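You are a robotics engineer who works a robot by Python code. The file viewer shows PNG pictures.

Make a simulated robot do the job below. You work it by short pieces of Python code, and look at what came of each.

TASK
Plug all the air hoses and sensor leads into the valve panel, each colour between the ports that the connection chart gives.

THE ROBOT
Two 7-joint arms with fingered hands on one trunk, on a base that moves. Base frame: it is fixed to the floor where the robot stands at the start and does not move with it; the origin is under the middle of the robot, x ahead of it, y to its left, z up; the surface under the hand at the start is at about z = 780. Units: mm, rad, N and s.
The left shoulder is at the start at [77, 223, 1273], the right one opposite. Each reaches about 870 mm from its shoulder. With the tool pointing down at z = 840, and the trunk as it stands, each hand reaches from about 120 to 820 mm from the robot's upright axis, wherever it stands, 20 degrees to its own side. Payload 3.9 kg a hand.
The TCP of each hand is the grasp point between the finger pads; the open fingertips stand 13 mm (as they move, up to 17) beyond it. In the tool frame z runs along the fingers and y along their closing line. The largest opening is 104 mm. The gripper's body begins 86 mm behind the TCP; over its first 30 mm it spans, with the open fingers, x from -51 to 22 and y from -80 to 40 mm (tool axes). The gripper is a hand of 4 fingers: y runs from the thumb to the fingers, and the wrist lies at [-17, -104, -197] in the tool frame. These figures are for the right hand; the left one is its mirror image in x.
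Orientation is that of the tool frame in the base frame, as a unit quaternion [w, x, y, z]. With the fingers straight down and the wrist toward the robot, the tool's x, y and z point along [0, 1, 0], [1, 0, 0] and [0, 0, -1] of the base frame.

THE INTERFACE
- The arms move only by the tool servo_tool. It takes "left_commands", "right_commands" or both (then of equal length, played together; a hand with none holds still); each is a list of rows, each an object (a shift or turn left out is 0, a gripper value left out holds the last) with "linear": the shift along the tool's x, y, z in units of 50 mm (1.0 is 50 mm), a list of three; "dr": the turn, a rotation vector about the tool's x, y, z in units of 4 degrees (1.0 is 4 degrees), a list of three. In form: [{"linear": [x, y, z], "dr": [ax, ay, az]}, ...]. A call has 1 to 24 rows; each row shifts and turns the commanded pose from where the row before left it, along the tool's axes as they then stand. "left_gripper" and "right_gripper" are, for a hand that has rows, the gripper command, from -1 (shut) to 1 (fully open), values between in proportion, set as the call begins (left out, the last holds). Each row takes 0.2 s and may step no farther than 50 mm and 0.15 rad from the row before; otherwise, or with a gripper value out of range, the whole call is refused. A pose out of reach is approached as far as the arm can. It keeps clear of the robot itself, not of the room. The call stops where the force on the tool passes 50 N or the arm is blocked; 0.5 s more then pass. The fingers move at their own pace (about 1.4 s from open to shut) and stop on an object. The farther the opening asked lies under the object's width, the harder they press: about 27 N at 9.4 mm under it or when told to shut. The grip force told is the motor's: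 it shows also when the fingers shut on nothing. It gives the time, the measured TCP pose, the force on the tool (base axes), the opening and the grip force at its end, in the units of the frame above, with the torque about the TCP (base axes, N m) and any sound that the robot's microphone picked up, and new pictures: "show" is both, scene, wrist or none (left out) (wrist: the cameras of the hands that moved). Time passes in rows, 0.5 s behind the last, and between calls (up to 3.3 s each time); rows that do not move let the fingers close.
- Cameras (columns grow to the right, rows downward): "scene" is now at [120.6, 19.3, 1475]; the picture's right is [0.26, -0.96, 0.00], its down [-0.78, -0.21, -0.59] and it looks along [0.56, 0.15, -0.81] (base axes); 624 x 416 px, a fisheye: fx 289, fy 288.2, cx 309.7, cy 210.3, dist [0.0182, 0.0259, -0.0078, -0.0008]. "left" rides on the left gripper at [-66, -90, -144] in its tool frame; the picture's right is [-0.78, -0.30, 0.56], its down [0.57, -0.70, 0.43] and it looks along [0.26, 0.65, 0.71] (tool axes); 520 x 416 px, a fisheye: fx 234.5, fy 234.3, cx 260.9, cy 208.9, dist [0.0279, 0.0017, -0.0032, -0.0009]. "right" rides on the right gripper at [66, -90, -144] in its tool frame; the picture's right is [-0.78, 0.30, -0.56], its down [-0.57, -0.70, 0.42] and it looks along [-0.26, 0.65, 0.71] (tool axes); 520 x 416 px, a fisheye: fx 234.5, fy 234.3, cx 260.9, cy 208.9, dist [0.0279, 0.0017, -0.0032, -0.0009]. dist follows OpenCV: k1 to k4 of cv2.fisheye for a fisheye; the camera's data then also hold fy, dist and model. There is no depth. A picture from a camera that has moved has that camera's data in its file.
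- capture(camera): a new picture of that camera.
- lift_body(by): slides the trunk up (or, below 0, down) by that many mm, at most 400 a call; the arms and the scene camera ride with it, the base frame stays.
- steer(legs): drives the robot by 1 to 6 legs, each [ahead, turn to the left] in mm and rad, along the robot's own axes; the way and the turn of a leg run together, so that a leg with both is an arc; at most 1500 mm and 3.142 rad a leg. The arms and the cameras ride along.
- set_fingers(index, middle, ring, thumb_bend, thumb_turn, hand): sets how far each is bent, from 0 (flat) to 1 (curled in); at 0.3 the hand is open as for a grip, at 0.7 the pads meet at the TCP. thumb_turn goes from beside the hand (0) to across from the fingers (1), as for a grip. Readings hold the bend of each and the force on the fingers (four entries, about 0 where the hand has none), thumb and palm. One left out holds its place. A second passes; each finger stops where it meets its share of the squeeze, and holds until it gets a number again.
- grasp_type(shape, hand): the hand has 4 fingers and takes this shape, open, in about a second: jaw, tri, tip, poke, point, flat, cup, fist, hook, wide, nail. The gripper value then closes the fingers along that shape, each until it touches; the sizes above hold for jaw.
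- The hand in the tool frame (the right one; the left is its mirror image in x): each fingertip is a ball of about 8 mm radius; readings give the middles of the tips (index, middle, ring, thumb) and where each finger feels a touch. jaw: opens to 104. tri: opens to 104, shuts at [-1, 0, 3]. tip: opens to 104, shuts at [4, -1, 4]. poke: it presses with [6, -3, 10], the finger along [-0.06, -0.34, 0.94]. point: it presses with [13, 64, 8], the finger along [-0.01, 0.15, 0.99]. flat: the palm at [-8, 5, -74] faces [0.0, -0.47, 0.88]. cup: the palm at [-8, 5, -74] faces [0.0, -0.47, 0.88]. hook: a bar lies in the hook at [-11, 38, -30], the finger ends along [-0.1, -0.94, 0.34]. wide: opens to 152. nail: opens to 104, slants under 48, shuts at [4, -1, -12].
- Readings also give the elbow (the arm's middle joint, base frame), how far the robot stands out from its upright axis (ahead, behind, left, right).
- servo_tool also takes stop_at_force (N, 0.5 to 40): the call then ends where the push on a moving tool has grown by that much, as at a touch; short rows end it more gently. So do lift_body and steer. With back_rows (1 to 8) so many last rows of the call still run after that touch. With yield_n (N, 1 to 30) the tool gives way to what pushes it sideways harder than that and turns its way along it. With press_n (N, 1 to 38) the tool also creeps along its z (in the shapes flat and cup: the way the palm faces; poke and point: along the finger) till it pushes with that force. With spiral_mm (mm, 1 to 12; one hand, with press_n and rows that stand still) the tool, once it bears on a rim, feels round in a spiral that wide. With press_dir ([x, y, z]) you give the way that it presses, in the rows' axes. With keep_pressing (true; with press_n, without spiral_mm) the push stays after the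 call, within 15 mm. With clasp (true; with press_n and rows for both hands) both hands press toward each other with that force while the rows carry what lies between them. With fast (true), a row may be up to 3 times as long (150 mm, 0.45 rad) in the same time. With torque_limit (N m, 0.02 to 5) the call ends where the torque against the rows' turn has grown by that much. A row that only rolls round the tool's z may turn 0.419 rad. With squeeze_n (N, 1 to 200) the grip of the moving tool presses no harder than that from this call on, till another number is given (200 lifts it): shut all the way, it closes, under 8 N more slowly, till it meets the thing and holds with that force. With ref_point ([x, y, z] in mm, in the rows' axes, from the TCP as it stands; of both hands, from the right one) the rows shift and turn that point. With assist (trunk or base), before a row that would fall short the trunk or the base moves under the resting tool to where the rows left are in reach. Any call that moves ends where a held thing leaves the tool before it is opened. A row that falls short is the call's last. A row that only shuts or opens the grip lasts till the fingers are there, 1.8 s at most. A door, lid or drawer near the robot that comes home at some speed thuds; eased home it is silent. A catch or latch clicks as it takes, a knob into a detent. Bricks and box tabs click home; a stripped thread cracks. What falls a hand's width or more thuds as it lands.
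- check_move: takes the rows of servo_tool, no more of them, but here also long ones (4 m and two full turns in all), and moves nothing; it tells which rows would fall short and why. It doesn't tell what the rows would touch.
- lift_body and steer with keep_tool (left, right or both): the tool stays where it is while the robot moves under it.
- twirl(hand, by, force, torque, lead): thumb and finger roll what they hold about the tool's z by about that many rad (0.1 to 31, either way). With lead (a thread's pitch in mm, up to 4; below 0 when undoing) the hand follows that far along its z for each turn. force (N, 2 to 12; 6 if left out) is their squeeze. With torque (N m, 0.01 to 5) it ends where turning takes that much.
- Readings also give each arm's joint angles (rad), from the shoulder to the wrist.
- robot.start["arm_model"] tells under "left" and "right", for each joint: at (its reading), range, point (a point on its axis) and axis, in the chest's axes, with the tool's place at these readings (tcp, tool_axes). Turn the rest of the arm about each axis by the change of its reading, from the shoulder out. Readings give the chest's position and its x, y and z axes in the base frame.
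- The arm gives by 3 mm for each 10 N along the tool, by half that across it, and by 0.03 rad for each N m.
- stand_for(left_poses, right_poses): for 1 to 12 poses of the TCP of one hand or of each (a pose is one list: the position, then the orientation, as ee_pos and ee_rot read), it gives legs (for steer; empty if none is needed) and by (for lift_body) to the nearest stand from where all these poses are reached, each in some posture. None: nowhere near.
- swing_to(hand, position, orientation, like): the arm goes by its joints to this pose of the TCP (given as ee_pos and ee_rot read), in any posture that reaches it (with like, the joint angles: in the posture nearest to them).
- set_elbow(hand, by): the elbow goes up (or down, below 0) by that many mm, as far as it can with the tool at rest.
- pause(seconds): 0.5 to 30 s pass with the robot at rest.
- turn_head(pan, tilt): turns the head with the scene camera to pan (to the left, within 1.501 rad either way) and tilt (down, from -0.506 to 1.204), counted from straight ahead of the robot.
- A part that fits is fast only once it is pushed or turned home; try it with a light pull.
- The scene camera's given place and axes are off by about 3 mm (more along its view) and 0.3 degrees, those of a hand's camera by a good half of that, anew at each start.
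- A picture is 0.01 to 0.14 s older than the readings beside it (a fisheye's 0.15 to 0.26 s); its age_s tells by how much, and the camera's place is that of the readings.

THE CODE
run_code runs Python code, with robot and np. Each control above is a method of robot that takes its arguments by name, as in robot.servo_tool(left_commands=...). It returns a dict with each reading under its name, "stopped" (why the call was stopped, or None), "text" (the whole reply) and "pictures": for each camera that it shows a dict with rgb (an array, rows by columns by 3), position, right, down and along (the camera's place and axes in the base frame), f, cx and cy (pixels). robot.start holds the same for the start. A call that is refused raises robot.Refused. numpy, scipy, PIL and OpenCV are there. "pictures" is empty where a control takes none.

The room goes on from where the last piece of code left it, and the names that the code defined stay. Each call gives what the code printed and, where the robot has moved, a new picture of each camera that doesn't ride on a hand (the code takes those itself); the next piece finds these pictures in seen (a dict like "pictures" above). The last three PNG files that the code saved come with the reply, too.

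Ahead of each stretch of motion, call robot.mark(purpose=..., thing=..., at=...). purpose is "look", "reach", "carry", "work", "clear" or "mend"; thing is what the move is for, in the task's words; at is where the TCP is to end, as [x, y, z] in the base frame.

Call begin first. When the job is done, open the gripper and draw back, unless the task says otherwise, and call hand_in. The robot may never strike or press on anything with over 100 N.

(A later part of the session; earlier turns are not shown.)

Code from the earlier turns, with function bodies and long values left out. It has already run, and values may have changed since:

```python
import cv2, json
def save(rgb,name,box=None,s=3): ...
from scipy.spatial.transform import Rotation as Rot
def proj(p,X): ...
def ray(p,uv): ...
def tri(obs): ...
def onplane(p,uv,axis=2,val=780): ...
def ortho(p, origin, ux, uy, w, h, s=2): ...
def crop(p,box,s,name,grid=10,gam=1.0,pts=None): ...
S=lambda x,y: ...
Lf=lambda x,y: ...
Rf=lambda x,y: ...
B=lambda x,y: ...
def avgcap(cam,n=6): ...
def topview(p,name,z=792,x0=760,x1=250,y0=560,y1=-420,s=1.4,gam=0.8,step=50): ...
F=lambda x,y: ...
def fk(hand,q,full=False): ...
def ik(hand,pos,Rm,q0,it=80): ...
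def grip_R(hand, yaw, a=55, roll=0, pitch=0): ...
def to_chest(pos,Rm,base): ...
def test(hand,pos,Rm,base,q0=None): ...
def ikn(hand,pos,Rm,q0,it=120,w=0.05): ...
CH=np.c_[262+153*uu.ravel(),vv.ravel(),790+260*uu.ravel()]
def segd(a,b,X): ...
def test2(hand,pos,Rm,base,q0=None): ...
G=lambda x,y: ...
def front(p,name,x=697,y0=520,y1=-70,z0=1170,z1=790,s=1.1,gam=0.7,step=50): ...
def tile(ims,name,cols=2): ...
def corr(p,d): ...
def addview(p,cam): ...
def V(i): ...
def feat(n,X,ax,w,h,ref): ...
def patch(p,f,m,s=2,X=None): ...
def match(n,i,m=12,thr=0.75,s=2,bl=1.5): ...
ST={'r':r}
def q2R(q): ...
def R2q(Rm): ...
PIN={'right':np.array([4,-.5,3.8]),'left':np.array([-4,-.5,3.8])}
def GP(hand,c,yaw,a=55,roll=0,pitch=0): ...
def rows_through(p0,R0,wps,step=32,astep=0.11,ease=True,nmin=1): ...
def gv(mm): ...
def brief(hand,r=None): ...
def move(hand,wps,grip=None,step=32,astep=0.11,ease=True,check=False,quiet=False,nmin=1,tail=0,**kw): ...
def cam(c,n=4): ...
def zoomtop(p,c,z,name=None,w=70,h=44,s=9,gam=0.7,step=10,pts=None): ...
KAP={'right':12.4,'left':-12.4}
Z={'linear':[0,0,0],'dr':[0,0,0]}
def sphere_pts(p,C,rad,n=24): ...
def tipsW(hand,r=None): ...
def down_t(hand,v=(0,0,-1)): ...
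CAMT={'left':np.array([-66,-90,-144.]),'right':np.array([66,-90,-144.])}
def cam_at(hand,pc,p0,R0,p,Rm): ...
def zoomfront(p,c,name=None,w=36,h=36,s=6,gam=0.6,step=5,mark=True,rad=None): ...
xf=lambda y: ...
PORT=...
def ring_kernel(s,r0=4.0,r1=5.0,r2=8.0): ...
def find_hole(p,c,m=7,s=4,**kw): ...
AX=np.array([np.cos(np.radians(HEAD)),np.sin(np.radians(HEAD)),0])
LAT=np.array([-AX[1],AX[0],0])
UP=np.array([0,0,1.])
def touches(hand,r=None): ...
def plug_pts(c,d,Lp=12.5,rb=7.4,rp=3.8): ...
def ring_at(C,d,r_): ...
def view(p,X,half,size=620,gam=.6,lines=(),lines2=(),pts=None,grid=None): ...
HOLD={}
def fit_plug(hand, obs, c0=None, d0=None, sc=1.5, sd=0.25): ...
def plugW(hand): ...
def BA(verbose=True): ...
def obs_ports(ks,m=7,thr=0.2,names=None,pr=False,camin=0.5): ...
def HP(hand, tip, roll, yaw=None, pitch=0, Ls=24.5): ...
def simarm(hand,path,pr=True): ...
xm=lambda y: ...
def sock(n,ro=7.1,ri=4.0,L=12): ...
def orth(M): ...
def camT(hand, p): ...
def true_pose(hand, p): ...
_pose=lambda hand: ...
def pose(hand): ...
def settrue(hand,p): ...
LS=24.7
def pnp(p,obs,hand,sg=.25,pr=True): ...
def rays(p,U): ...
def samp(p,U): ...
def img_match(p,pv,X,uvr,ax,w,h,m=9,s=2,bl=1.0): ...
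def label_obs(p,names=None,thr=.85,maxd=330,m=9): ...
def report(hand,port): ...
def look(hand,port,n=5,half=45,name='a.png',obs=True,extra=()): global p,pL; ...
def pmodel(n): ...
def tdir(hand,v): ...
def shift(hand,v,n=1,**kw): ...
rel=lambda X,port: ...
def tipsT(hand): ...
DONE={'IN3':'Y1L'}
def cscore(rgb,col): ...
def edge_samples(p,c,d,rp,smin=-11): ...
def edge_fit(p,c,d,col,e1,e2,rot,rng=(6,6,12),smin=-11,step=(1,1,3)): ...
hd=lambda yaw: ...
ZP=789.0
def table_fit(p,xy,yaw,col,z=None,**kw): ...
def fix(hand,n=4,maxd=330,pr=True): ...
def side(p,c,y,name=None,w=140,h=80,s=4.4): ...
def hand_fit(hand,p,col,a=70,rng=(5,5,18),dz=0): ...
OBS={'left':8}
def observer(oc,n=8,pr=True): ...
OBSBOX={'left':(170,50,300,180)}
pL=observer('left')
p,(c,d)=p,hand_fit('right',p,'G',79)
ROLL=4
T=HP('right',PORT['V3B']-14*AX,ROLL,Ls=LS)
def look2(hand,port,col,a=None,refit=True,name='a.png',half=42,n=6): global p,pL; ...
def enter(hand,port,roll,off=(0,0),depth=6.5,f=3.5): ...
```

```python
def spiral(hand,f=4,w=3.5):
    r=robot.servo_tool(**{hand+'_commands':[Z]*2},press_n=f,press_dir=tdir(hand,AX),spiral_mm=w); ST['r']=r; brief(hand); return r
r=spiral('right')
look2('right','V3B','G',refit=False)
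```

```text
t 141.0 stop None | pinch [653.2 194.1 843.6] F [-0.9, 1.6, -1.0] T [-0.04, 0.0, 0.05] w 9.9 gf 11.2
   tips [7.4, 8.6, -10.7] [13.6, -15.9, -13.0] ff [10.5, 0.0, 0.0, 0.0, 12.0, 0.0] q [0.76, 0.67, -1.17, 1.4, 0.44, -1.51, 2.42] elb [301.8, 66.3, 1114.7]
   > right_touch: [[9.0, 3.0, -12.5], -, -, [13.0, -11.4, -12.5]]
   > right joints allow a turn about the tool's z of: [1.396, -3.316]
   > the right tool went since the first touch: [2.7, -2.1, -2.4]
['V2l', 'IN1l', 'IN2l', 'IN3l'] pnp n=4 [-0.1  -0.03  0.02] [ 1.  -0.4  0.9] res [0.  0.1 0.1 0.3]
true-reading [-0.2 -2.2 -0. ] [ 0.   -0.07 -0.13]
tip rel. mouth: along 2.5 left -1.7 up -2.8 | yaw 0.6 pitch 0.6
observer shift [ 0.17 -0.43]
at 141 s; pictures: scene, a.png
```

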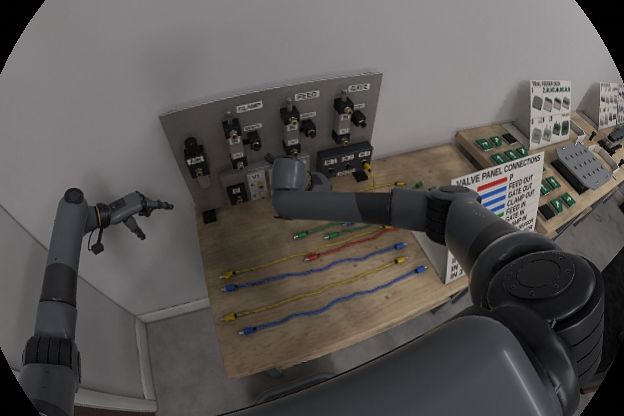

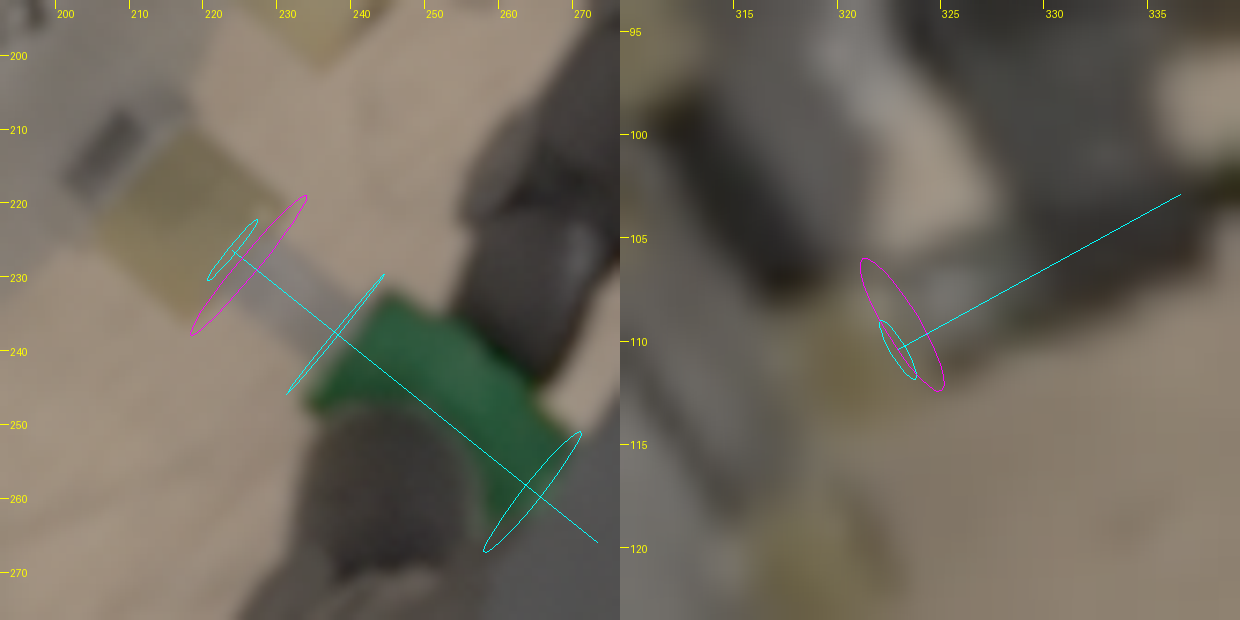

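```python
def hi(p,X,half,size=620,lines=(),lo=2,hi_=99.5):
    u,v=np.round(proj(p,X)).astype(int); q=dict(p); a=np.asarray(p['rgb'],float); sub=a[max(v-half,0):v+half,max(u-half,0):u+half]
    l,h=np.percentile(sub,[lo,hi_]); q['rgb']=np.clip((a-l)/(h-l),0,1)*255
    return view(q,X,half,size,gam=.9,lines=lines)
p=dict(p,rgb=avgcap('right',12)['rgb']); pL=observer('left',16)
axl=[np.array([PORT['V3B']+14*AX,PORT['V3B']+11*AX]),np.array([PORT['V3B']-30*AX,PORT['V3B']-40*AX])]
tile([hi(p,PORT['V3B']-3*AX,24,lines=axl),hi(pL,PORT['V3B']-6*AX,12,lines=axl)],'a.png')
```

```text
observer shift [ 0.17 -0.43]
at 141 s; pictures: a.png
```

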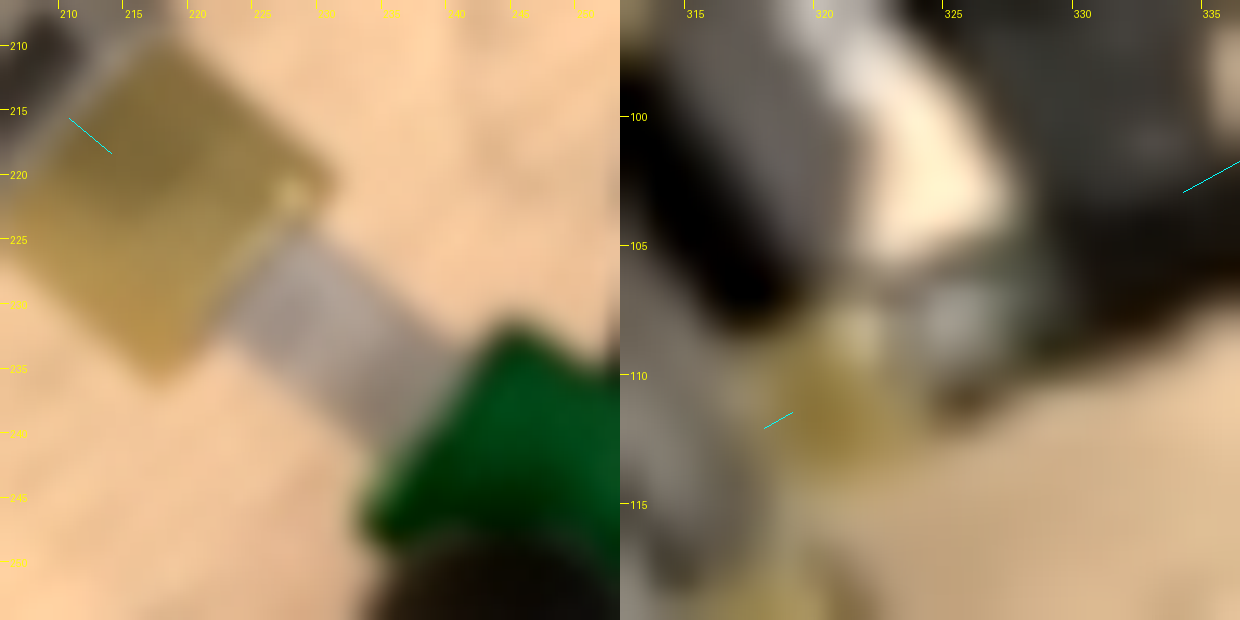

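```python
r=move('right',[HP('right',PORT['V3B']+3.5*AX-.8*UP-.3*LAT,ROLL,Ls=LS),HP('right',PORT['V3B']+10*AX-.8*UP-.3*LAT,ROLL,Ls=LS)],step=1.2,astep=.03,ease=False,stop_at_force=8,tail=2); print(r.get('right_mean force'))
look2('right','V3B','G',refit=False)
```

```text
t 143.2 stop None | pinch [657.2 193.4 846.1] F [-6.5, 1.2, -1.1] T [0.0, -0.05, 0.07] w 9.7 gf 11.9
   tips [7.3, 8.3, -13.3] [13.6, -15.9, -13.0] ff [11.2, 0.0, 0.0, 0.0, 11.9, 0.0] q [0.77, 0.65, -1.16, 1.37, 0.46, -1.5, 2.4] elb [307.1, 73.4, 1111.8]
   > right_touch: [[8.5, 2.8, -12.5], -, -, [12.8, -11.6, -12.2]]
   > right joints allow a turn about the tool's z of: [1.222, -3.316]
   err [-3.2  0.1  0.3] [ 0.  -0.1  0.2]
[-6.2, 1.06, -1.3]
['V2l', 'IN1l', 'IN2l', 'IN3l'] pnp n=4 [-0.2  -0.11  0.06] [ 0.5 -1.6  1.5] res [0.  0.4 0.3 0.3]
true-reading [ 1.2 -1.  -0.3] [0.11 0.   0.01]
tip rel. mouth: along 7.9 left -1.2 up -0.8 | yaw 0.2 pitch 0.1
observer shift [-0.1 -0.1]
at 143 s; pictures: scene, a.png
```

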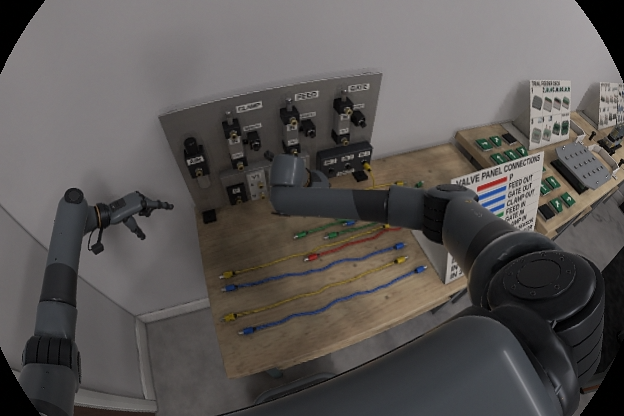

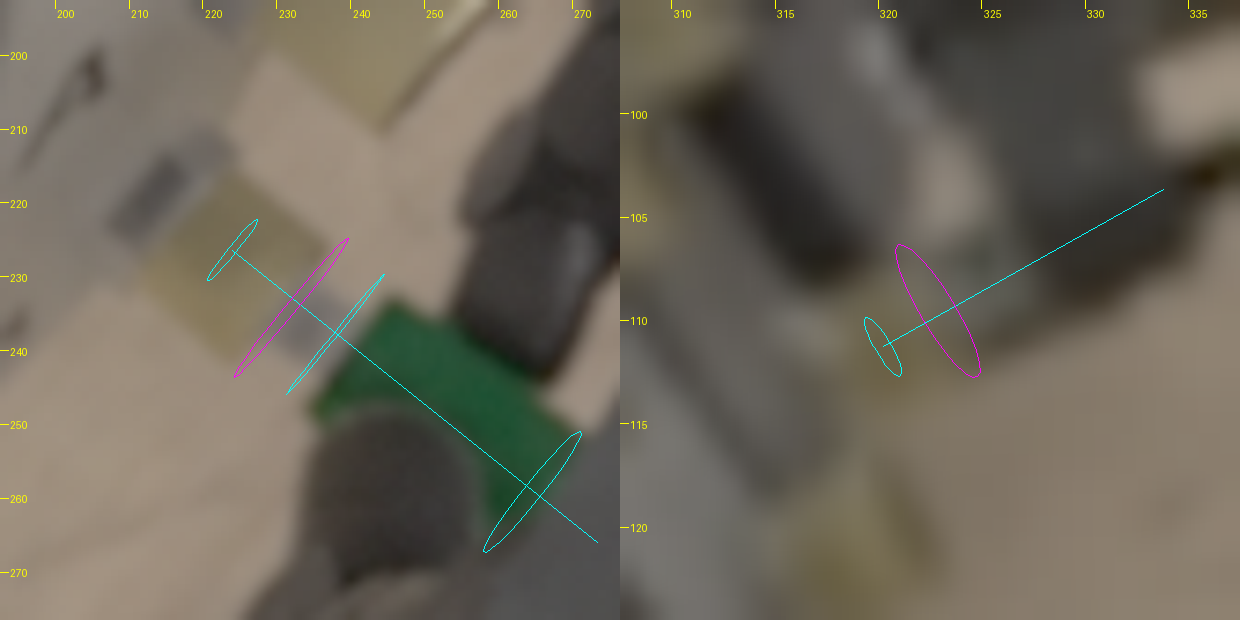

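```python
p0,R0=pose('right')
r=move('right',[(p0+10*AX+.7*LAT,R0)],step=1.4,ease=False,tail=2); print(r.get('right_mean force'))
look2('right','V3B','G',refit=False)
```

```text
t 145.3 stop None | pinch [665.1 193.3 846.1] F [-12.8, 1.6, -0.8] T [-0.04, -0.18, 0.06] w 9.7 gf 12.0
   tips [8.1, 7.5, -11.6] [11.6, -16.6, -13.3] ff [11.4, 0.0, 0.1, 0.0, 12.5, 0.0] q [0.78, 0.63, -1.16, 1.34, 0.46, -1.49, 2.39] elb [308.5, 79.2, 1117.2]
   > right_touch: [[9.0, 3.0, -12.4], -, -, [10.4, -11.8, -12.4]]
   > right joints allow a turn about the tool's z of: [1.047, -3.142]
   err [-3.3  0.5  0.3] [-0.1 -0.  -0. ]
[-13.14, 0.55, -0.67]
['V2l', 'IN1l'] pnp n=2 [-0.04  0.07  0.09] [ 1.1 -1.4  1.2] res [0.  0.1]
true-reading [-0.7 -0.9 -0.1] [0.02 0.05 0.01]
tip rel. mouth: along 14.0 left -1.0 up -0.6 | yaw 0.2 pitch 0.0
observer shift [-0.23  0.86]
at 145 s; pictures: scene, a.png
```

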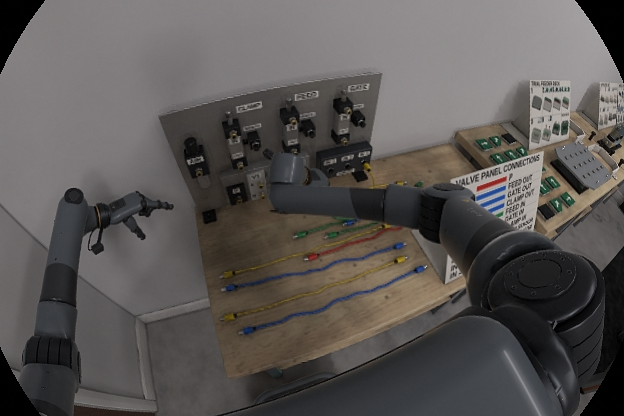

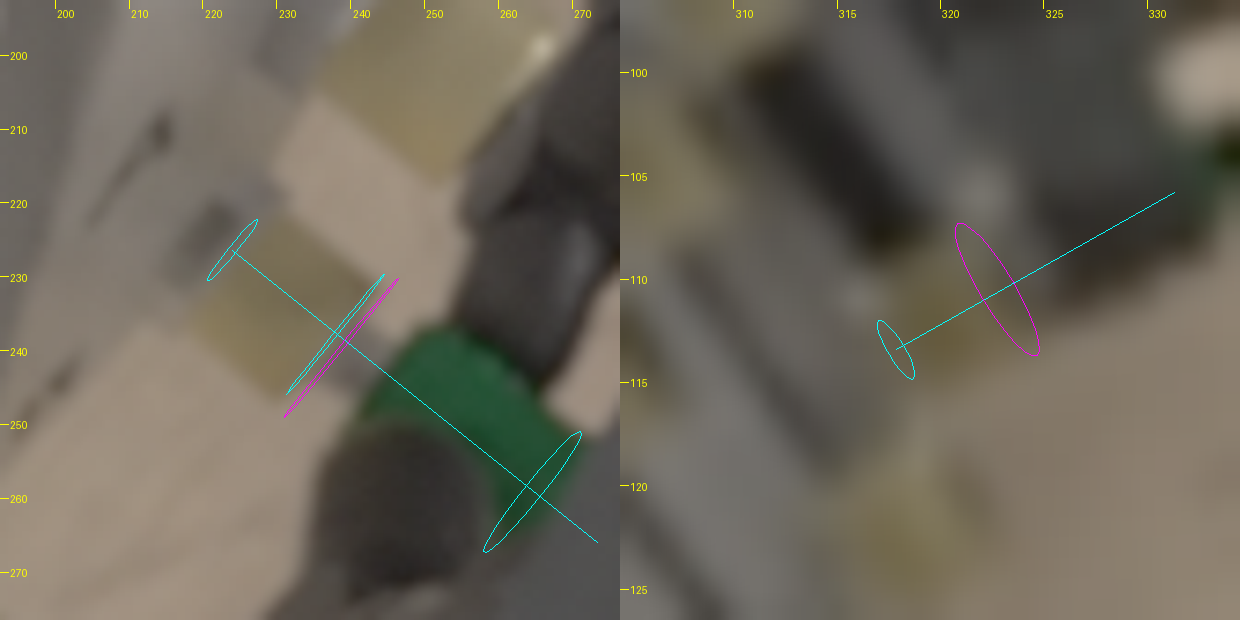

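```python
r=shift('right',-5*AX,3,squeeze_n=2); print(r['right_bend'])
```

```text
t 146.2 stop None | pinch [665.1 193.6 847.5] F [-3.4, -1.1, -3.0] T [0.0, -0.07, 0.02] w 11.0 gf 5.1
   tips [7.8, 7.9, -11.4] [13.3, -18.1, -12.9] ff [5.5, 0.0, 0.0, 0.1, 4.5, 0.0] q [0.78, 0.64, -1.15, 1.35, 0.46, -1.5, 2.39] elb [308.1, 75.7, 1113.5]
   > right_touch: [[8.8, 3.2, -11.6], -, -, [11.4, -12.3, -12.0]]
   > right joints allow a turn about the tool's z of: [1.047, -3.142]
[0.75, 1.0, 1.0, 0.5, 0.92]
at 146 s; pictures: scene
```

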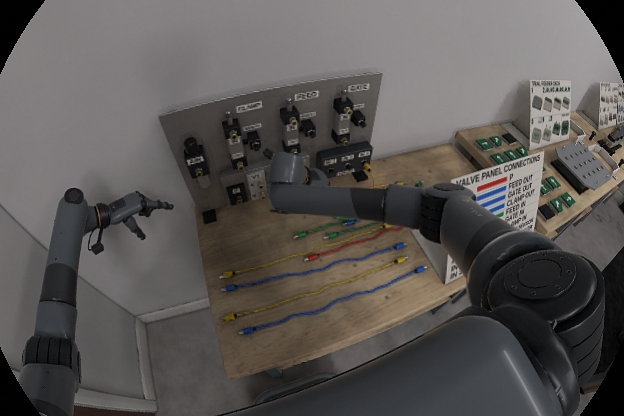

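```python
l=tdir('right',(-27*AX-1*UP)/50/7)
r=robot.servo_tool(right_commands=[Z,Z]+[{'linear':l}]*7,squeeze_n=1); ST['r']=r; brief('right')
p=fix('right'); print([rel(t,'V3B') for t in tipsT('right')]); pL=observer('left')
tile([view(p,PORT['V3B']-18*AX,42,lines2=pmodel('V3B')[:1],pts=tipsT('right')),view(pL,PORT['V3B']-18*AX,16,lines2=pmodel('V3B')[:1])],'a.png')
```

```text
t 148.7 stop stopped in row 9 (right hand): the held thing left the tool; the commanded pose is now the measured one | pinch [639.4 194.9 847.1] F [0.3, 0.6, 0.4] T [0.01, 0.01, 0.01] w 6.6 gf 0.0
   tips [7.4, 6.1, -12.4] [12.9, -15.5, -14.2] ff [0.0, 0.0, 0.0, 0.1, 0.0, 0.0] q [0.72, 0.69, -1.14, 1.47, 0.43, -1.54, 2.43] elb [294.9, 60.2, 1112.4]
   > right joints allow a turn about the tool's z of: [1.396, -3.665]
   > stopped in row 9 (right hand): the held thing left the tool; the commanded pose is now the measured one
['V2l', 'V3l', 'IN1l', 'IN2l', 'IN3l', 'k1'] pnp n=6 [-0.15  0.08  0.07] [ 1.1 -0.3 -0.4] res [0.  0.1 0.3 0.1 0.1 0.1]
true-reading [ 0.1 -1.6 -0.7] [ 0.08  0.06 -0.07]
[array([-36.5, -13.6,  -1.1]), array([-36.6,   8.4,   3.3])]
observer shift [ 0.26 -0.31]
at 150 s; pictures: scene, a.png
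```

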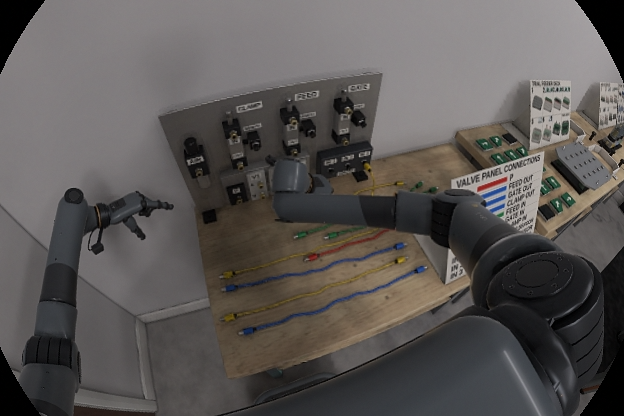

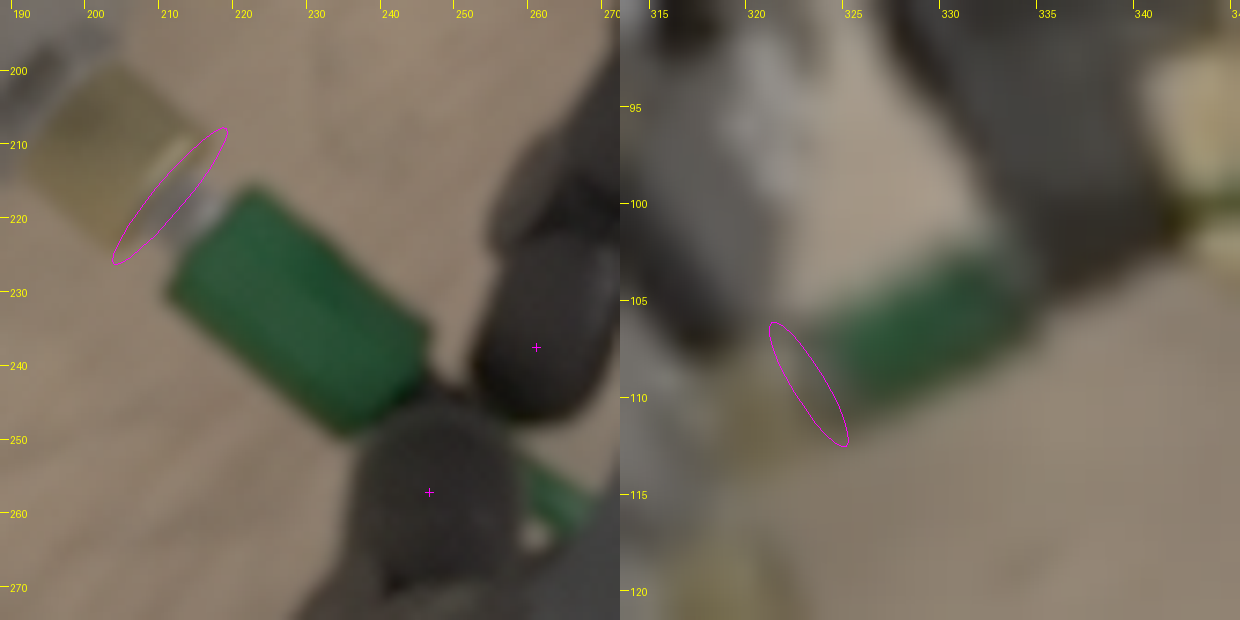

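```python
p0,R0=pose('right'); o=2*LAT-1.8*UP
r=move('right',[(p0+o+1*AX,R0),(p0+o+19*AX,R0)],step=1.8,ease=False,squeeze_n=200,stop_at_force=24,tail=2); print(r.get('right_mean force'))
p=fix('right'); print([rel(t,'V3B') for t in tipsT('right')]); pL=observer('left')
tile([view(p,PORT['V3B']-18*AX,42,lines2=pmodel('V3B')[:1],pts=tipsT('right')),view(pL,PORT['V3B']-18*AX,16,lines2=pmodel('V3B')[:1])],'a.png')
```

```text
t 152.7 stop stopped in row 13 (right hand): the force on the tool changed by as much as was asked; the commanded pose now lies on the row's line, as far along as the tool got | pinch [646.8 196.  842. ] F [-6.9, -1.7, 2.9] T [-0.02, -0.13, -0.02] w 7.8 gf 4.5
   tips [7.3, 6.5, -12.3] [11.9, -15.9, -12.2] ff [5.6, 0.0, 0.1, 0.0, 3.2, 0.0] q [0.73, 0.66, -1.14, 1.42, 0.42, -1.52, 2.42] elb [295.4, 69.2, 1109.7]
   > right_touch: [[12.0, 3.5, -13.1], -, -, [15.0, -9.7, -13.2]]
   > right joints allow a turn about the tool's z of: [1.396, -3.316]
   > stopped in row 13 (right hand): the force on the tool changed by as much as was asked; the commanded pose now lies on the row's line, as far along as the tool got
   err [-11.7   1.1  -2.6] [-0.2 -0.2  0.2]
None
['V2l', 'V3l', 'IN1l', 'IN2l', 'IN3l', 'k1'] pnp n=6 [-0.16  0.14  0.06] [ 1.  -1.2  1.9] res [0.1 0.1 0.1 0.3 0.2 0.2]
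true-reading [-0.8 -2.  -0.1] [ 0.05  0.12 -0.1 ]
[array([-30. , -13.2,  -5.7]), array([-30.8,   9.5,  -3.3])]
observer shift [0.26 0.07]
at 153 s; pictures: scene, a.png
```

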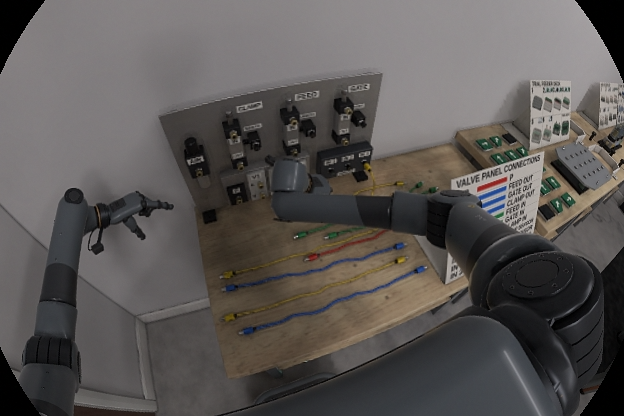

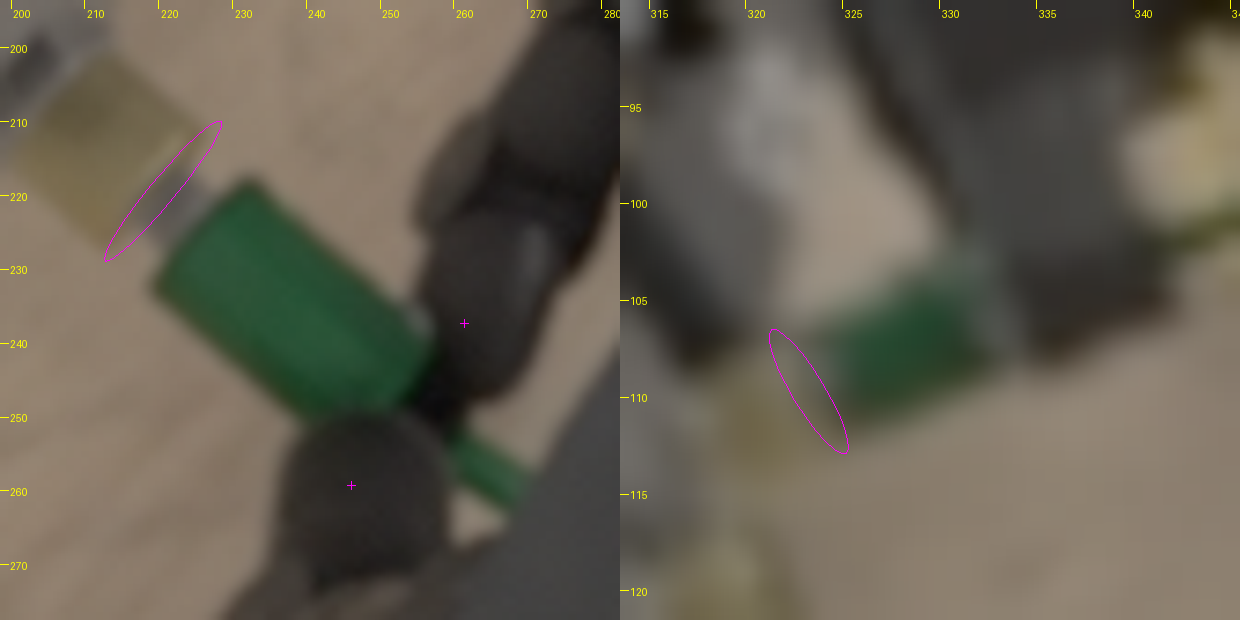

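```python
p0,R0=pose('right'); o=2*LAT+5.5*UP
r=move('right',[(p0+o,R0),(p0+o+1.5*UP+9*AX,R0)],step=1.6,ease=False,tail=2); print(r.get('right_mean force'))
p=fix('right'); print([rel(t,'V3B') for t in tipsT('right')]); pL=observer('left')
tile([view(p,PORT['V3B']-18*AX,42,lines2=pmodel('V3B')[:1],pts=tipsT('right')),view(pL,PORT['V3B']-18*AX,16,lines2=pmodel('V3B')[:1])],'a.png')
```

```text
t 155.3 stop None | pinch [650.6 195.3 845.5] F [-17.7, -1.9, -1.3] T [0.03, -0.19, 0.0] w 7.8 gf 9.1
   tips [7.3, 6.5, -12.3] [11.6, -17.0, -12.6] ff [15.9, 0.1, 0.1, 0.1, 3.1, 0.0] q [0.74, 0.64, -1.13, 1.39, 0.44, -1.53, 2.39] elb [298.8, 71.4, 1109.0]
   > right_touch: [[12.3, 0.2, -7.3], -, -, [14.5, -10.6, -12.1]]
   > right joints allow a turn about the tool's z of: [1.222, -3.316]
   > heard: snap
   err [-4.6 -0.4 -3.4] [-0.1  0.5 -0.1]
[-17.1, -2.06, -1.87]
['IN1l', 'IN2l', 'IN3l'] pnp n=3 [-0.16  0.04  0.05] [2.4 0.9 0.9] res [0.5 0.3 0.1]
true-reading [-0.2 -0.5  0.5] [ 0.14  0.09 -0.02]
[array([-25.7, -12.3,  -1.7]), array([-27. ,  11.4,   1.1])]
observer shift [-0.48  1.08]
at 155 s; pictures: scene, a.png
```

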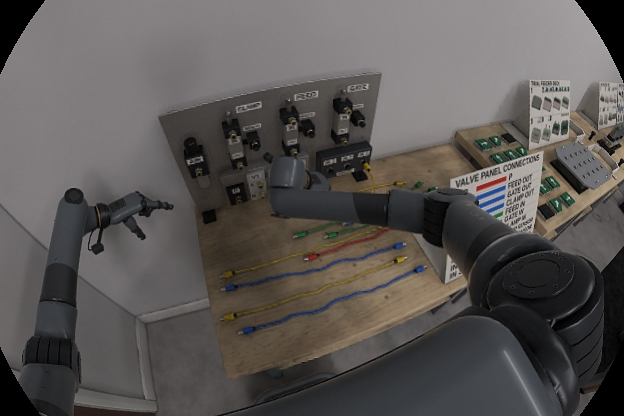

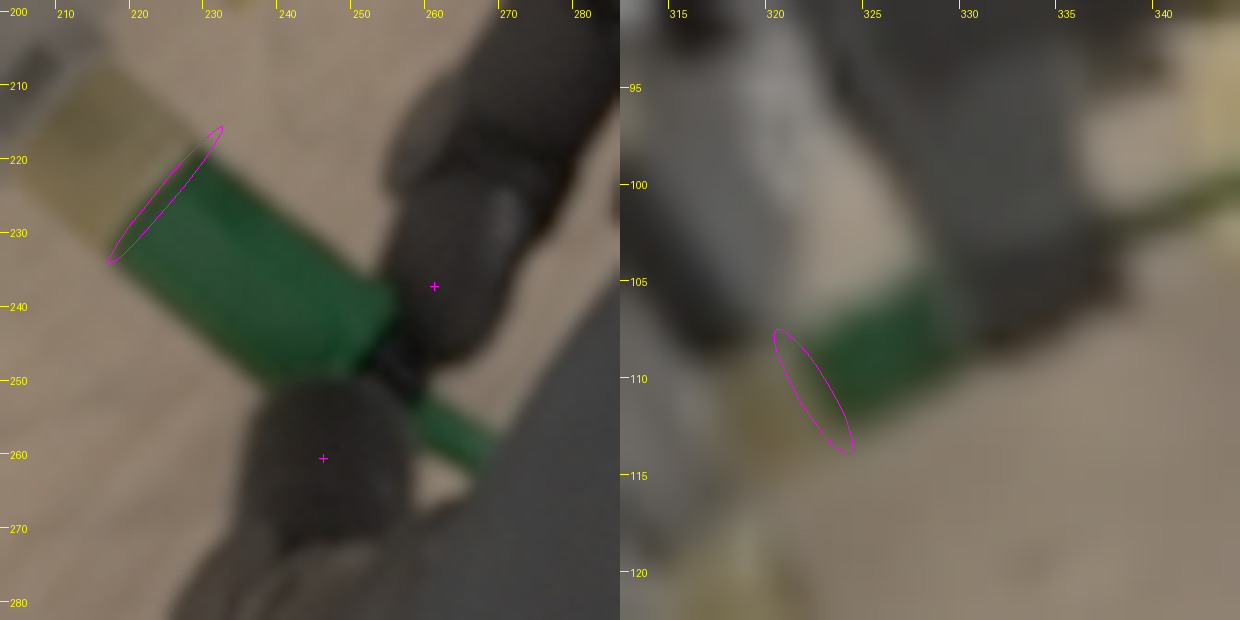

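```python
DONE['V3B']='G1L'
def cmdpose(hand):
    p0,R0=pose(hand); F=np.array(ST['r'].get(hand+'_mean force') or ST['r'][hand+'_force'],float)
    if np.linalg.norm(F)>2.5: p0=p0-0.35*F+np.array([0,0,-.12*F[0]])
    return p0,R0
def move(hand,wps,grip=None,step=32,astep=0.11,ease=True,check=False,quiet=False,nmin=1,tail=0,lead=0,raw=False,**kw):
    p0,R0=pose(hand) if raw else cmdpose(hand); rows,path=rows_through(p0,R0,wps,step,astep,ease,nmin)
    rows=[Z]*lead+rows+[Z]*tail
    if check:
        if len(rows)>24: rows,path=rows_through(p0,R0,wps,45,0.14,False)
        c=robot.check_move(**{hand+'_commands':rows[:24]}); print(len(rows),c['text'].split('\n'+hand+' fingertips')[0]); return path
    for k in range(0,len(rows),24):
        a={hand+'_commands':rows[k:k+24]}
        if grip is not None and k==0: a[hand+'_gripper']=gv(grip)
        r=robot.servo_tool(**a,**kw); ST['r']=r
        if r['stopped']: break
    if not quiet or r['stopped']:
        brief(hand); p,Rm=pose(hand)
        print('   err',(p-wps[-1][0]).round(1),np.degrees(Rot.from_matrix(Rm@wps[-1][1].T).as_rotvec()).round(1))
    return r
def brief(hand,r=None):
    r=r or ST['r']; p,Rm=np.array(r[hand+'_ee_pos']),q2R(r[hand+'_ee_rot']); ft=r[hand+'_fingertips']
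    print('t',r['time'],'pinch',(p+Rm@PIN[hand]).round(1).tolist(),'F',r.get(hand+'_mean force') or r[hand+'_force'],'tips',ft[0],ft[3],'ff',r[hand+'_finger forces'],'q',np.round(r[hand+'_joint angles'],2).tolist(),'elb',np.round(r[hand+'_elbow']).tolist())
    for l in r['text'].split('\n'):
        k=l.split(':')[0]
        if not(k.startswith(('left_','right_','time','trunk travel','robot x','stands out','chest','head pan','left joints','right joints')) and ('touch' not in k or not k.startswith(hand))): print('   >',l[:110])
PIN['left']=PIN['right']*[-1,1,1]; KAP['left']=-12
def thumbside(hand,yaw): return np.cross(UP,hd(yaw))*(1 if hand=='right' else -1)
def pregrasp(hand,c,yaw,h=26,a=68,roll=0): return GP(hand,np.array([c[0],c[1],ZP+h])+6*thumbside(hand,yaw),yaw,a,roll)
def lookplug(hand,c,yaw,col,rng=(7,7,15),name='a.png',z=None):
    global p
    p=fix(hand,pr=False); c,yaw=table_fit(p,c[:2],yaw,col,rng=rng,z=z)
    tile([view(p,c,40,size=520,lines=plug_pts(c,hd(yaw),Lp=LS-12)),zoomtop(p,c,786,w=170,h=150,s=3.46,step=20)],name); return c,yaw
robot.mark(purpose='clear',thing='green plug in V3 B',at=[620,205,880])
p0,R0=pose('right'); c,yaw=np.array([567.5,247.8,789]),89
pre=pregrasp('right',c,yaw)
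w=[(p0+[-6,0,2],R0),(p0+[-22,8,32],R0),GP('right',[585,240,860],55,70,0),pre]
simarm('right',move('right',w,check=True))
robot.mark(purpose='reach',thing='second green hose, left plug',at=[568,246,777])
r=move('right',w,step=16,astep=.11,grip=26)
c,yaw=lookplug('right',c,yaw,'G')
```

```text
14 every row is in reach
  sim: maxerr 0.000 minchart 101 endchart 101 margin 0.38 q [ 0.58  1.06 -1.33  1.76  0.2  -0.6   1.87] elb [ 227.  -27. 1147.] wrist [456. 181. 986.]
t 158.9 pinch [561.8, 248.8, 814.4] F [-0.1, 0.4, 0.0] tips [8.8, 19.6, -12.1] [0.0, -22.2, -12.9] ff [0.0, 0.0, 0.0, 0.1, 0.1, 0.1] q [0.57, 1.06, -1.33, 1.76, 0.17, -0.59, 1.88] elb [229.0, -29.0, 1148.0]
   err [ 0.4  0.9 -0.6] [-0.1 -0.4  0.3]
true-reading [ 0.6 -0.5  0.3] [ 0.09 -0.02 -0.37]
plug [561.  246.3 789. ] yaw 89.8 score 24.2 [-1.6  6.4  0.8]
at 159 s; pictures: scene, a.png
```

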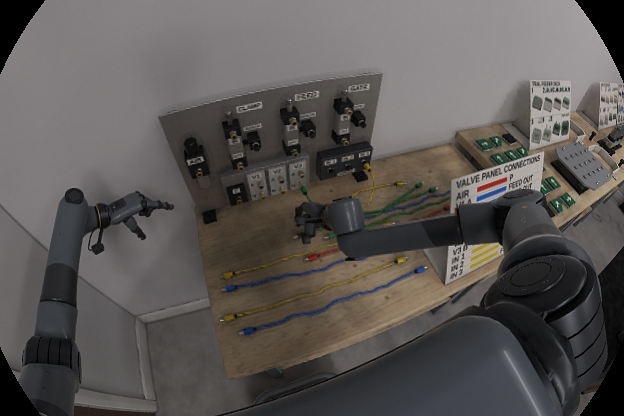

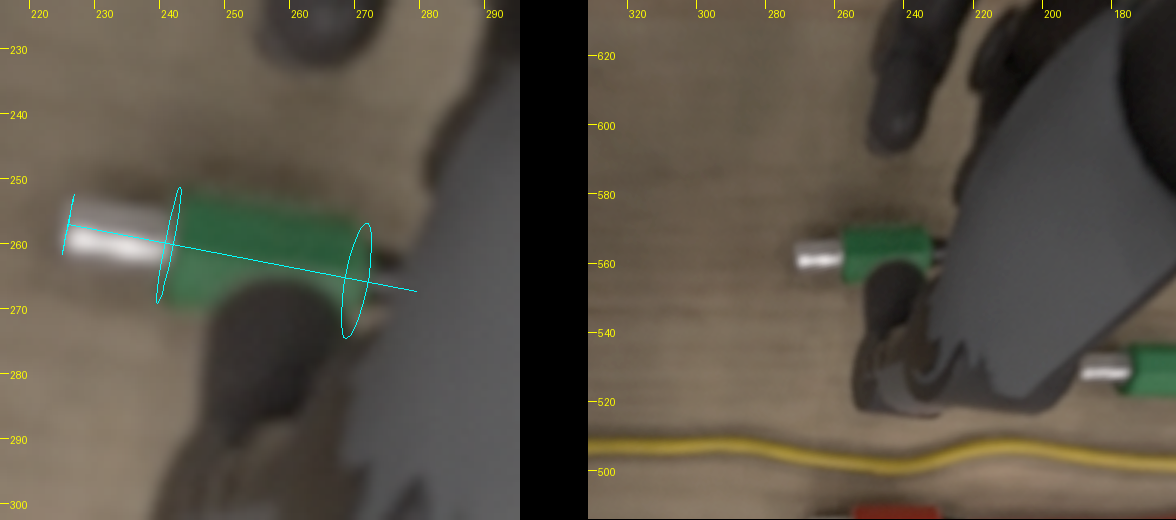

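```python
def grab(hand,c,yaw,a=68,roll=None,back=2,lift=(0,0,32),turn=0.965,dz=1.8):
    sg=1 if hand=='right' else -1; roll=-1*sg if roll is None else roll
    r=move(hand,[GP(hand,np.array(c)-back*hd(yaw)+[0,0,dz],yaw,a,roll)],step=7,quiet=True)
    r=robot.servo_tool(**{hand+'_commands':[Z]*3},press_n=3,press_dir=tdir(hand,-UP)); ST['r']=r; brief(hand)
    zt=[t[2] for t in tipsW(hand)]
    if max(zt)>c[2]+4: print('tips too high',zt); return False
    r=robot.servo_tool(**{hand+'_commands':[Z]*4,hand+'_gripper':-1},squeeze_n=200); ST['r']=r
    print('closed: w',r[hand+'_grip_width'],r[hand+'_finger forces'])
    return True
def liftturn(hand,lift,turn=0.965):
    p0,R0=pose(hand)
    r=move(hand,[(p0+np.array(lift,float),R0)],step=11,quiet=True)
    if r['stopped'] or r[hand+'_finger forces'][0]<4: print('no hold'); brief(hand); return False
    r=robot.set_fingers(thumb_turn=turn,hand=hand); ST['r']=r; brief(hand); return r[hand+'_finger forces'][0]>3
def lookhold(hand,col,a=78,name='a.png'):
    global p,pL
    p=fix(hand,pr=False); c,d=hand_fit(hand,p,col,a); oc='left' if hand=='right' else 'right'
    ims=[view(p,c+5*d,40,size=520,lines=plug_pts(c,d,Lp=LS-12),pts=tipsT(hand))]
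    if oc in OBS:
        pL=observer(oc); ims.append(view(pL,c+8*d,int(np.clip(234*34/np.linalg.norm(pL['position']-c),12,40)),size=520,lines=plug_pts(c,d,Lp=LS-12)[1:],pts=tipsT(hand)))
    tile(ims,name)
if grab('right',c,yaw):
    robot.mark(purpose='carry',thing='second green hose, to V2 B',at=[668,255,835])
    if liftturn('right',(12,0,36)): lookhold('right','G')
```

```text
t 161.2 pinch [562.3, 243.8, 790.2] F [-0.47, 0.22, 2.19] tips [8.8, 19.6, -12.1] [0.8, -21.8, -12.7] ff [0.3, 0.1, 0.0, 0.0, 1.8, 0.0] q [0.52, 1.0, -1.32, 1.66, 0.11, -0.54, 1.88] elb [227.0, -20.0, 1132.0]
   > right_touch: [[4.0, 15.2, -5.1], -, -, [-3.1, -14.6, -5.5]]
closed: w 10.9 [15.3, 0.1, 0.1, 0.0, 17.9, 0.1]
t 165.0 pinch [574.1, 244.3, 824.3] F [-0.34, -0.28, -0.37] tips [8.4, 8.8, -11.9] [12.7, -17.5, -12.9] ff [10.3, 0.0, 0.1, 0.1, 10.1, 0.0] q [0.59, 1.07, -1.32, 1.75, 0.22, -0.58, 1.83] elb [231.0, -30.0, 1154.0]
   > right_touch: [[9.9, 4.0, -11.8], -, -, [11.1, -11.2, -12.9]]
true-reading [ 0.2 -0.3  0.5] [ 0.09 -0.09 -0.05]
hold c [ 12.6  -4.7 -11.2] d [0.941 0.269 0.208] a 78.0 kappa -15.9 score 18.0 [2.1 1.3 6.7] pitch 7.7
observer shift [ 0.18 -0.21]
at 165 s; pictures: scene, a.png
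```

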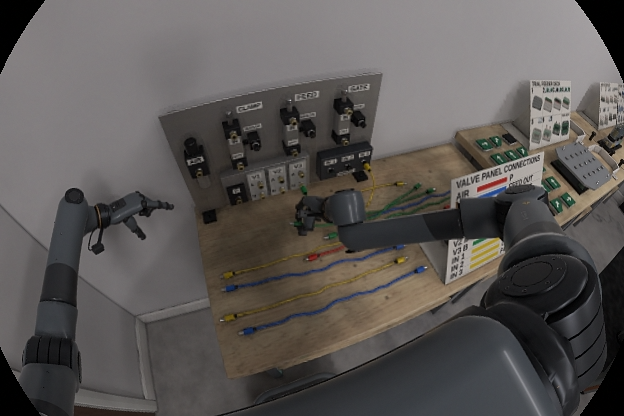

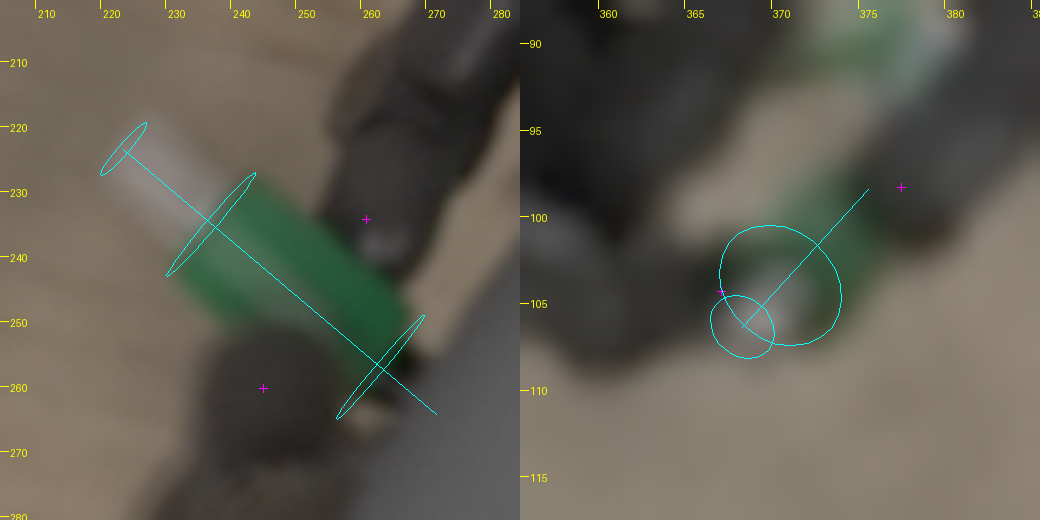

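```python
HS=dict(itip=(8,8,-12,7),iDIP=(9,29,-16,9),iPIP=(10,41,-38,9.5),iprox=(11,34,-60,10),iMCP=(12,27,-80,13),mPIP=(-11,33,-35,9),mDIP=(-11,10,-30,9),rPIP=(-33,32,-39,9),rDIP=(-31,8,-36,9),mMCP=(-11,28,-80,13),rMCP=(-35,28,-85,13),
 ttip=(12,-17,-13,8),tIP=(14,-38,-16,10),tMCP=(11,-44,-52,13),tbase=(5,-35,-95,20),palm=(-12,0,-100,30),palm2=(-12,-40,-130,35),flange=(-17,-70,-155,45),wrist=(-17,-104,-197,55),cam=(68,-95,-150,21),brk=(35,-90,-160,12))
def hand_spheres(hand,pos,Rm):
    A=np.array(list(HS.values()),float); A[:,0]*=1 if hand=='right' else -1
    return pos+A[:,:3]@Rm.T,A[:,3]
BOXES={'plate':(52,-48,515,781,1150),'manifold':(20,170,412,820,955),'inbox':(17,-35,135,835,925),'air':(16,440,490,975,1100)}
for n,y in (('c',360),('f',215),('g',70.7)): BOXES[n+'cyl']=(16,y-19,y+19,960,1100); BOXES[n+'sens']=(16,y-61,y-35,1014,1042)
def clear(hand,pos,Rm,skip=()):
    C,Rr=hand_spheres(hand,pos,Rm); names=list(HS); out=[]
    for n,X in PORT.items():
        if n in skip: continue
        segs=[(X,X+16*AX,8.5,n)]
        if n in DONE: segs+=[(X,X-30*AX,7.5,n+'plug'),(X-30*AX,X-65*AX-8*UP,3.3,n+'hose')]
        for a,b,rr,nm in segs:
            L=np.linalg.norm(b-a); u=(b-a)/L; t=(C-a)@u; rad=np.linalg.norm(C-a-t[:,None]*u,axis=1)
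            dd=np.hypot(np.maximum(np.maximum(-t,t-L),0),np.maximum(rad-rr,0))-Rr; k=dd.argmin(); out.append((dd[k],names[k],nm))
    dep=C[:,0]-(680.6+.025*(C[:,1]-200))
    for n,(d0,y0,y1,z0,z1) in BOXES.items():
        dd=np.sqrt(np.maximum(d0-dep,0)**2+np.maximum(np.maximum(y0-C[:,1],C[:,1]-y1),0)**2+np.maximum(np.maximum(z0-C[:,2],C[:,2]-z1),0)**2)-Rr; k=dd.argmin(); out.append((dd[k],names[k],n))
    dd=np.linalg.norm(C[:,None]-CH[None],axis=2).min(1)-Rr; k=dd.argmin(); out.append((dd[k],names[k],'chart'))
    out.sort(); return [(round(float(a),1),b,c_) for a,b,c_ in out[:3]]
def rollscan(hand,port,rolls):
    for roll in rolls:
        T=HP(hand,PORT[port]+11*AX,roll,Ls=LS); p0,R0=pose(hand); _,path=rows_through(p0,R0,[T])
        o=simarm(hand,path,False); print(roll,clear(hand,*T,skip=[port]),'err %.3f chart %.0f margin %.2f'%(o[-1,0],o[:,1].min(),o[-1,2]))
rollscan('right','V2B',range(-30,31,10))
```

```text
-30 [(8.2, 'iprox', 'V2A'), (13.8, 'cam', 'manifold'), (16.8, 'iPIP', 'V3A')] err 0.000 chart 100 margin 0.24
-20 [(10.7, 'iPIP', 'V3A'), (12.3, 'iprox', 'V2A'), (13.8, 'cam', 'manifold')] err 0.000 chart 100 margin 0.27
-10 [(-4.4, 'cam', 'cOUT'), (7.9, 'iPIP', 'V3A'), (9.8, 'cam', 'ccyl')] err 0.000 chart 99 margin 0.33
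0 [(-3.9, 'cam', 'cOUT'), (7.6, 'mPIP', 'V3Bplug'), (9.0, 'iprox', 'V3A')] err 0.000 chart 99 margin 0.42
10 [(-1.9, 'cam', 'cS'), (0.5, 'mPIP', 'V3Bplug'), (3.5, 'rPIP', 'V3Bhose')] err 0.000 chart 98 margin 0.54
20 [(-5.9, 'iPIP', 'V3Bplug'), (-3.1, 'rPIP', 'V3Bhose'), (-0.8, 'cam', 'cS')] err 0.000 chart 98 margin 0.56
30 [(-9.5, 'iPIP', 'V3Bplug'), (-2.1, 'rPIP', 'V3Bhose'), (0.0, 'iPIP', 'V3B')] err 0.000 chart 97 margin 0.56
at 165 s; pictures: none, as the robot has not moved
```

```python
ROLL=-20
r=move('right',[HP('right',PORT['V2B']-38*AX+4*LAT+3*UP,ROLL*.8,yaw=12,Ls=LS),HP('right',PORT['V2B']-12*AX,ROLL,Ls=LS)],step=22,astep=.1)
look2('right','V2B','G')
```

```text
t 168.5 pinch [637.9, 256.2, 848.6] F [1.0, -0.3, -0.1] tips [7.8, 9.1, -10.8] [9.5, -16.9, -13.1] ff [10.1, 0.0, 0.0, 0.0, 9.9, 0.0] q [0.79, 0.32, -1.25, 1.12, 0.14, -1.81, 2.36] elb [316.0, 164.0, 1083.0]
   > right_touch: [[8.0, 4.3, -12.9], -, -, [8.6, -10.4, -11.9]]
   err [-0.5  1.2  0.3] [ 0.4  0.2 -0.2]
['fOUTl', 'V1l', 'V2l', 'V3l', 'IN1l'] pnp n=5 [0.19 0.04 0.32] [ 1.8 -0.6  0.1] res [3.3 0.1 0.8 0.2 0.1]
true-reading [-0.8 -1.7  0.1] [-0.17 -0.42 -0.04]
hold c [ 11.7  -4.4 -10.7] d [0.97  0.129 0.208] a 78.0 kappa -7.6 score 15.6 [3.4 1.4 3.9] pitch -2.2
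tip rel. mouth: along -14.1 left 2.0 up -1.0 | yaw 7.6 pitch -2.2
observer shift [ 0.07 -0.34]
at 171 s; pictures: scene, a.png
```

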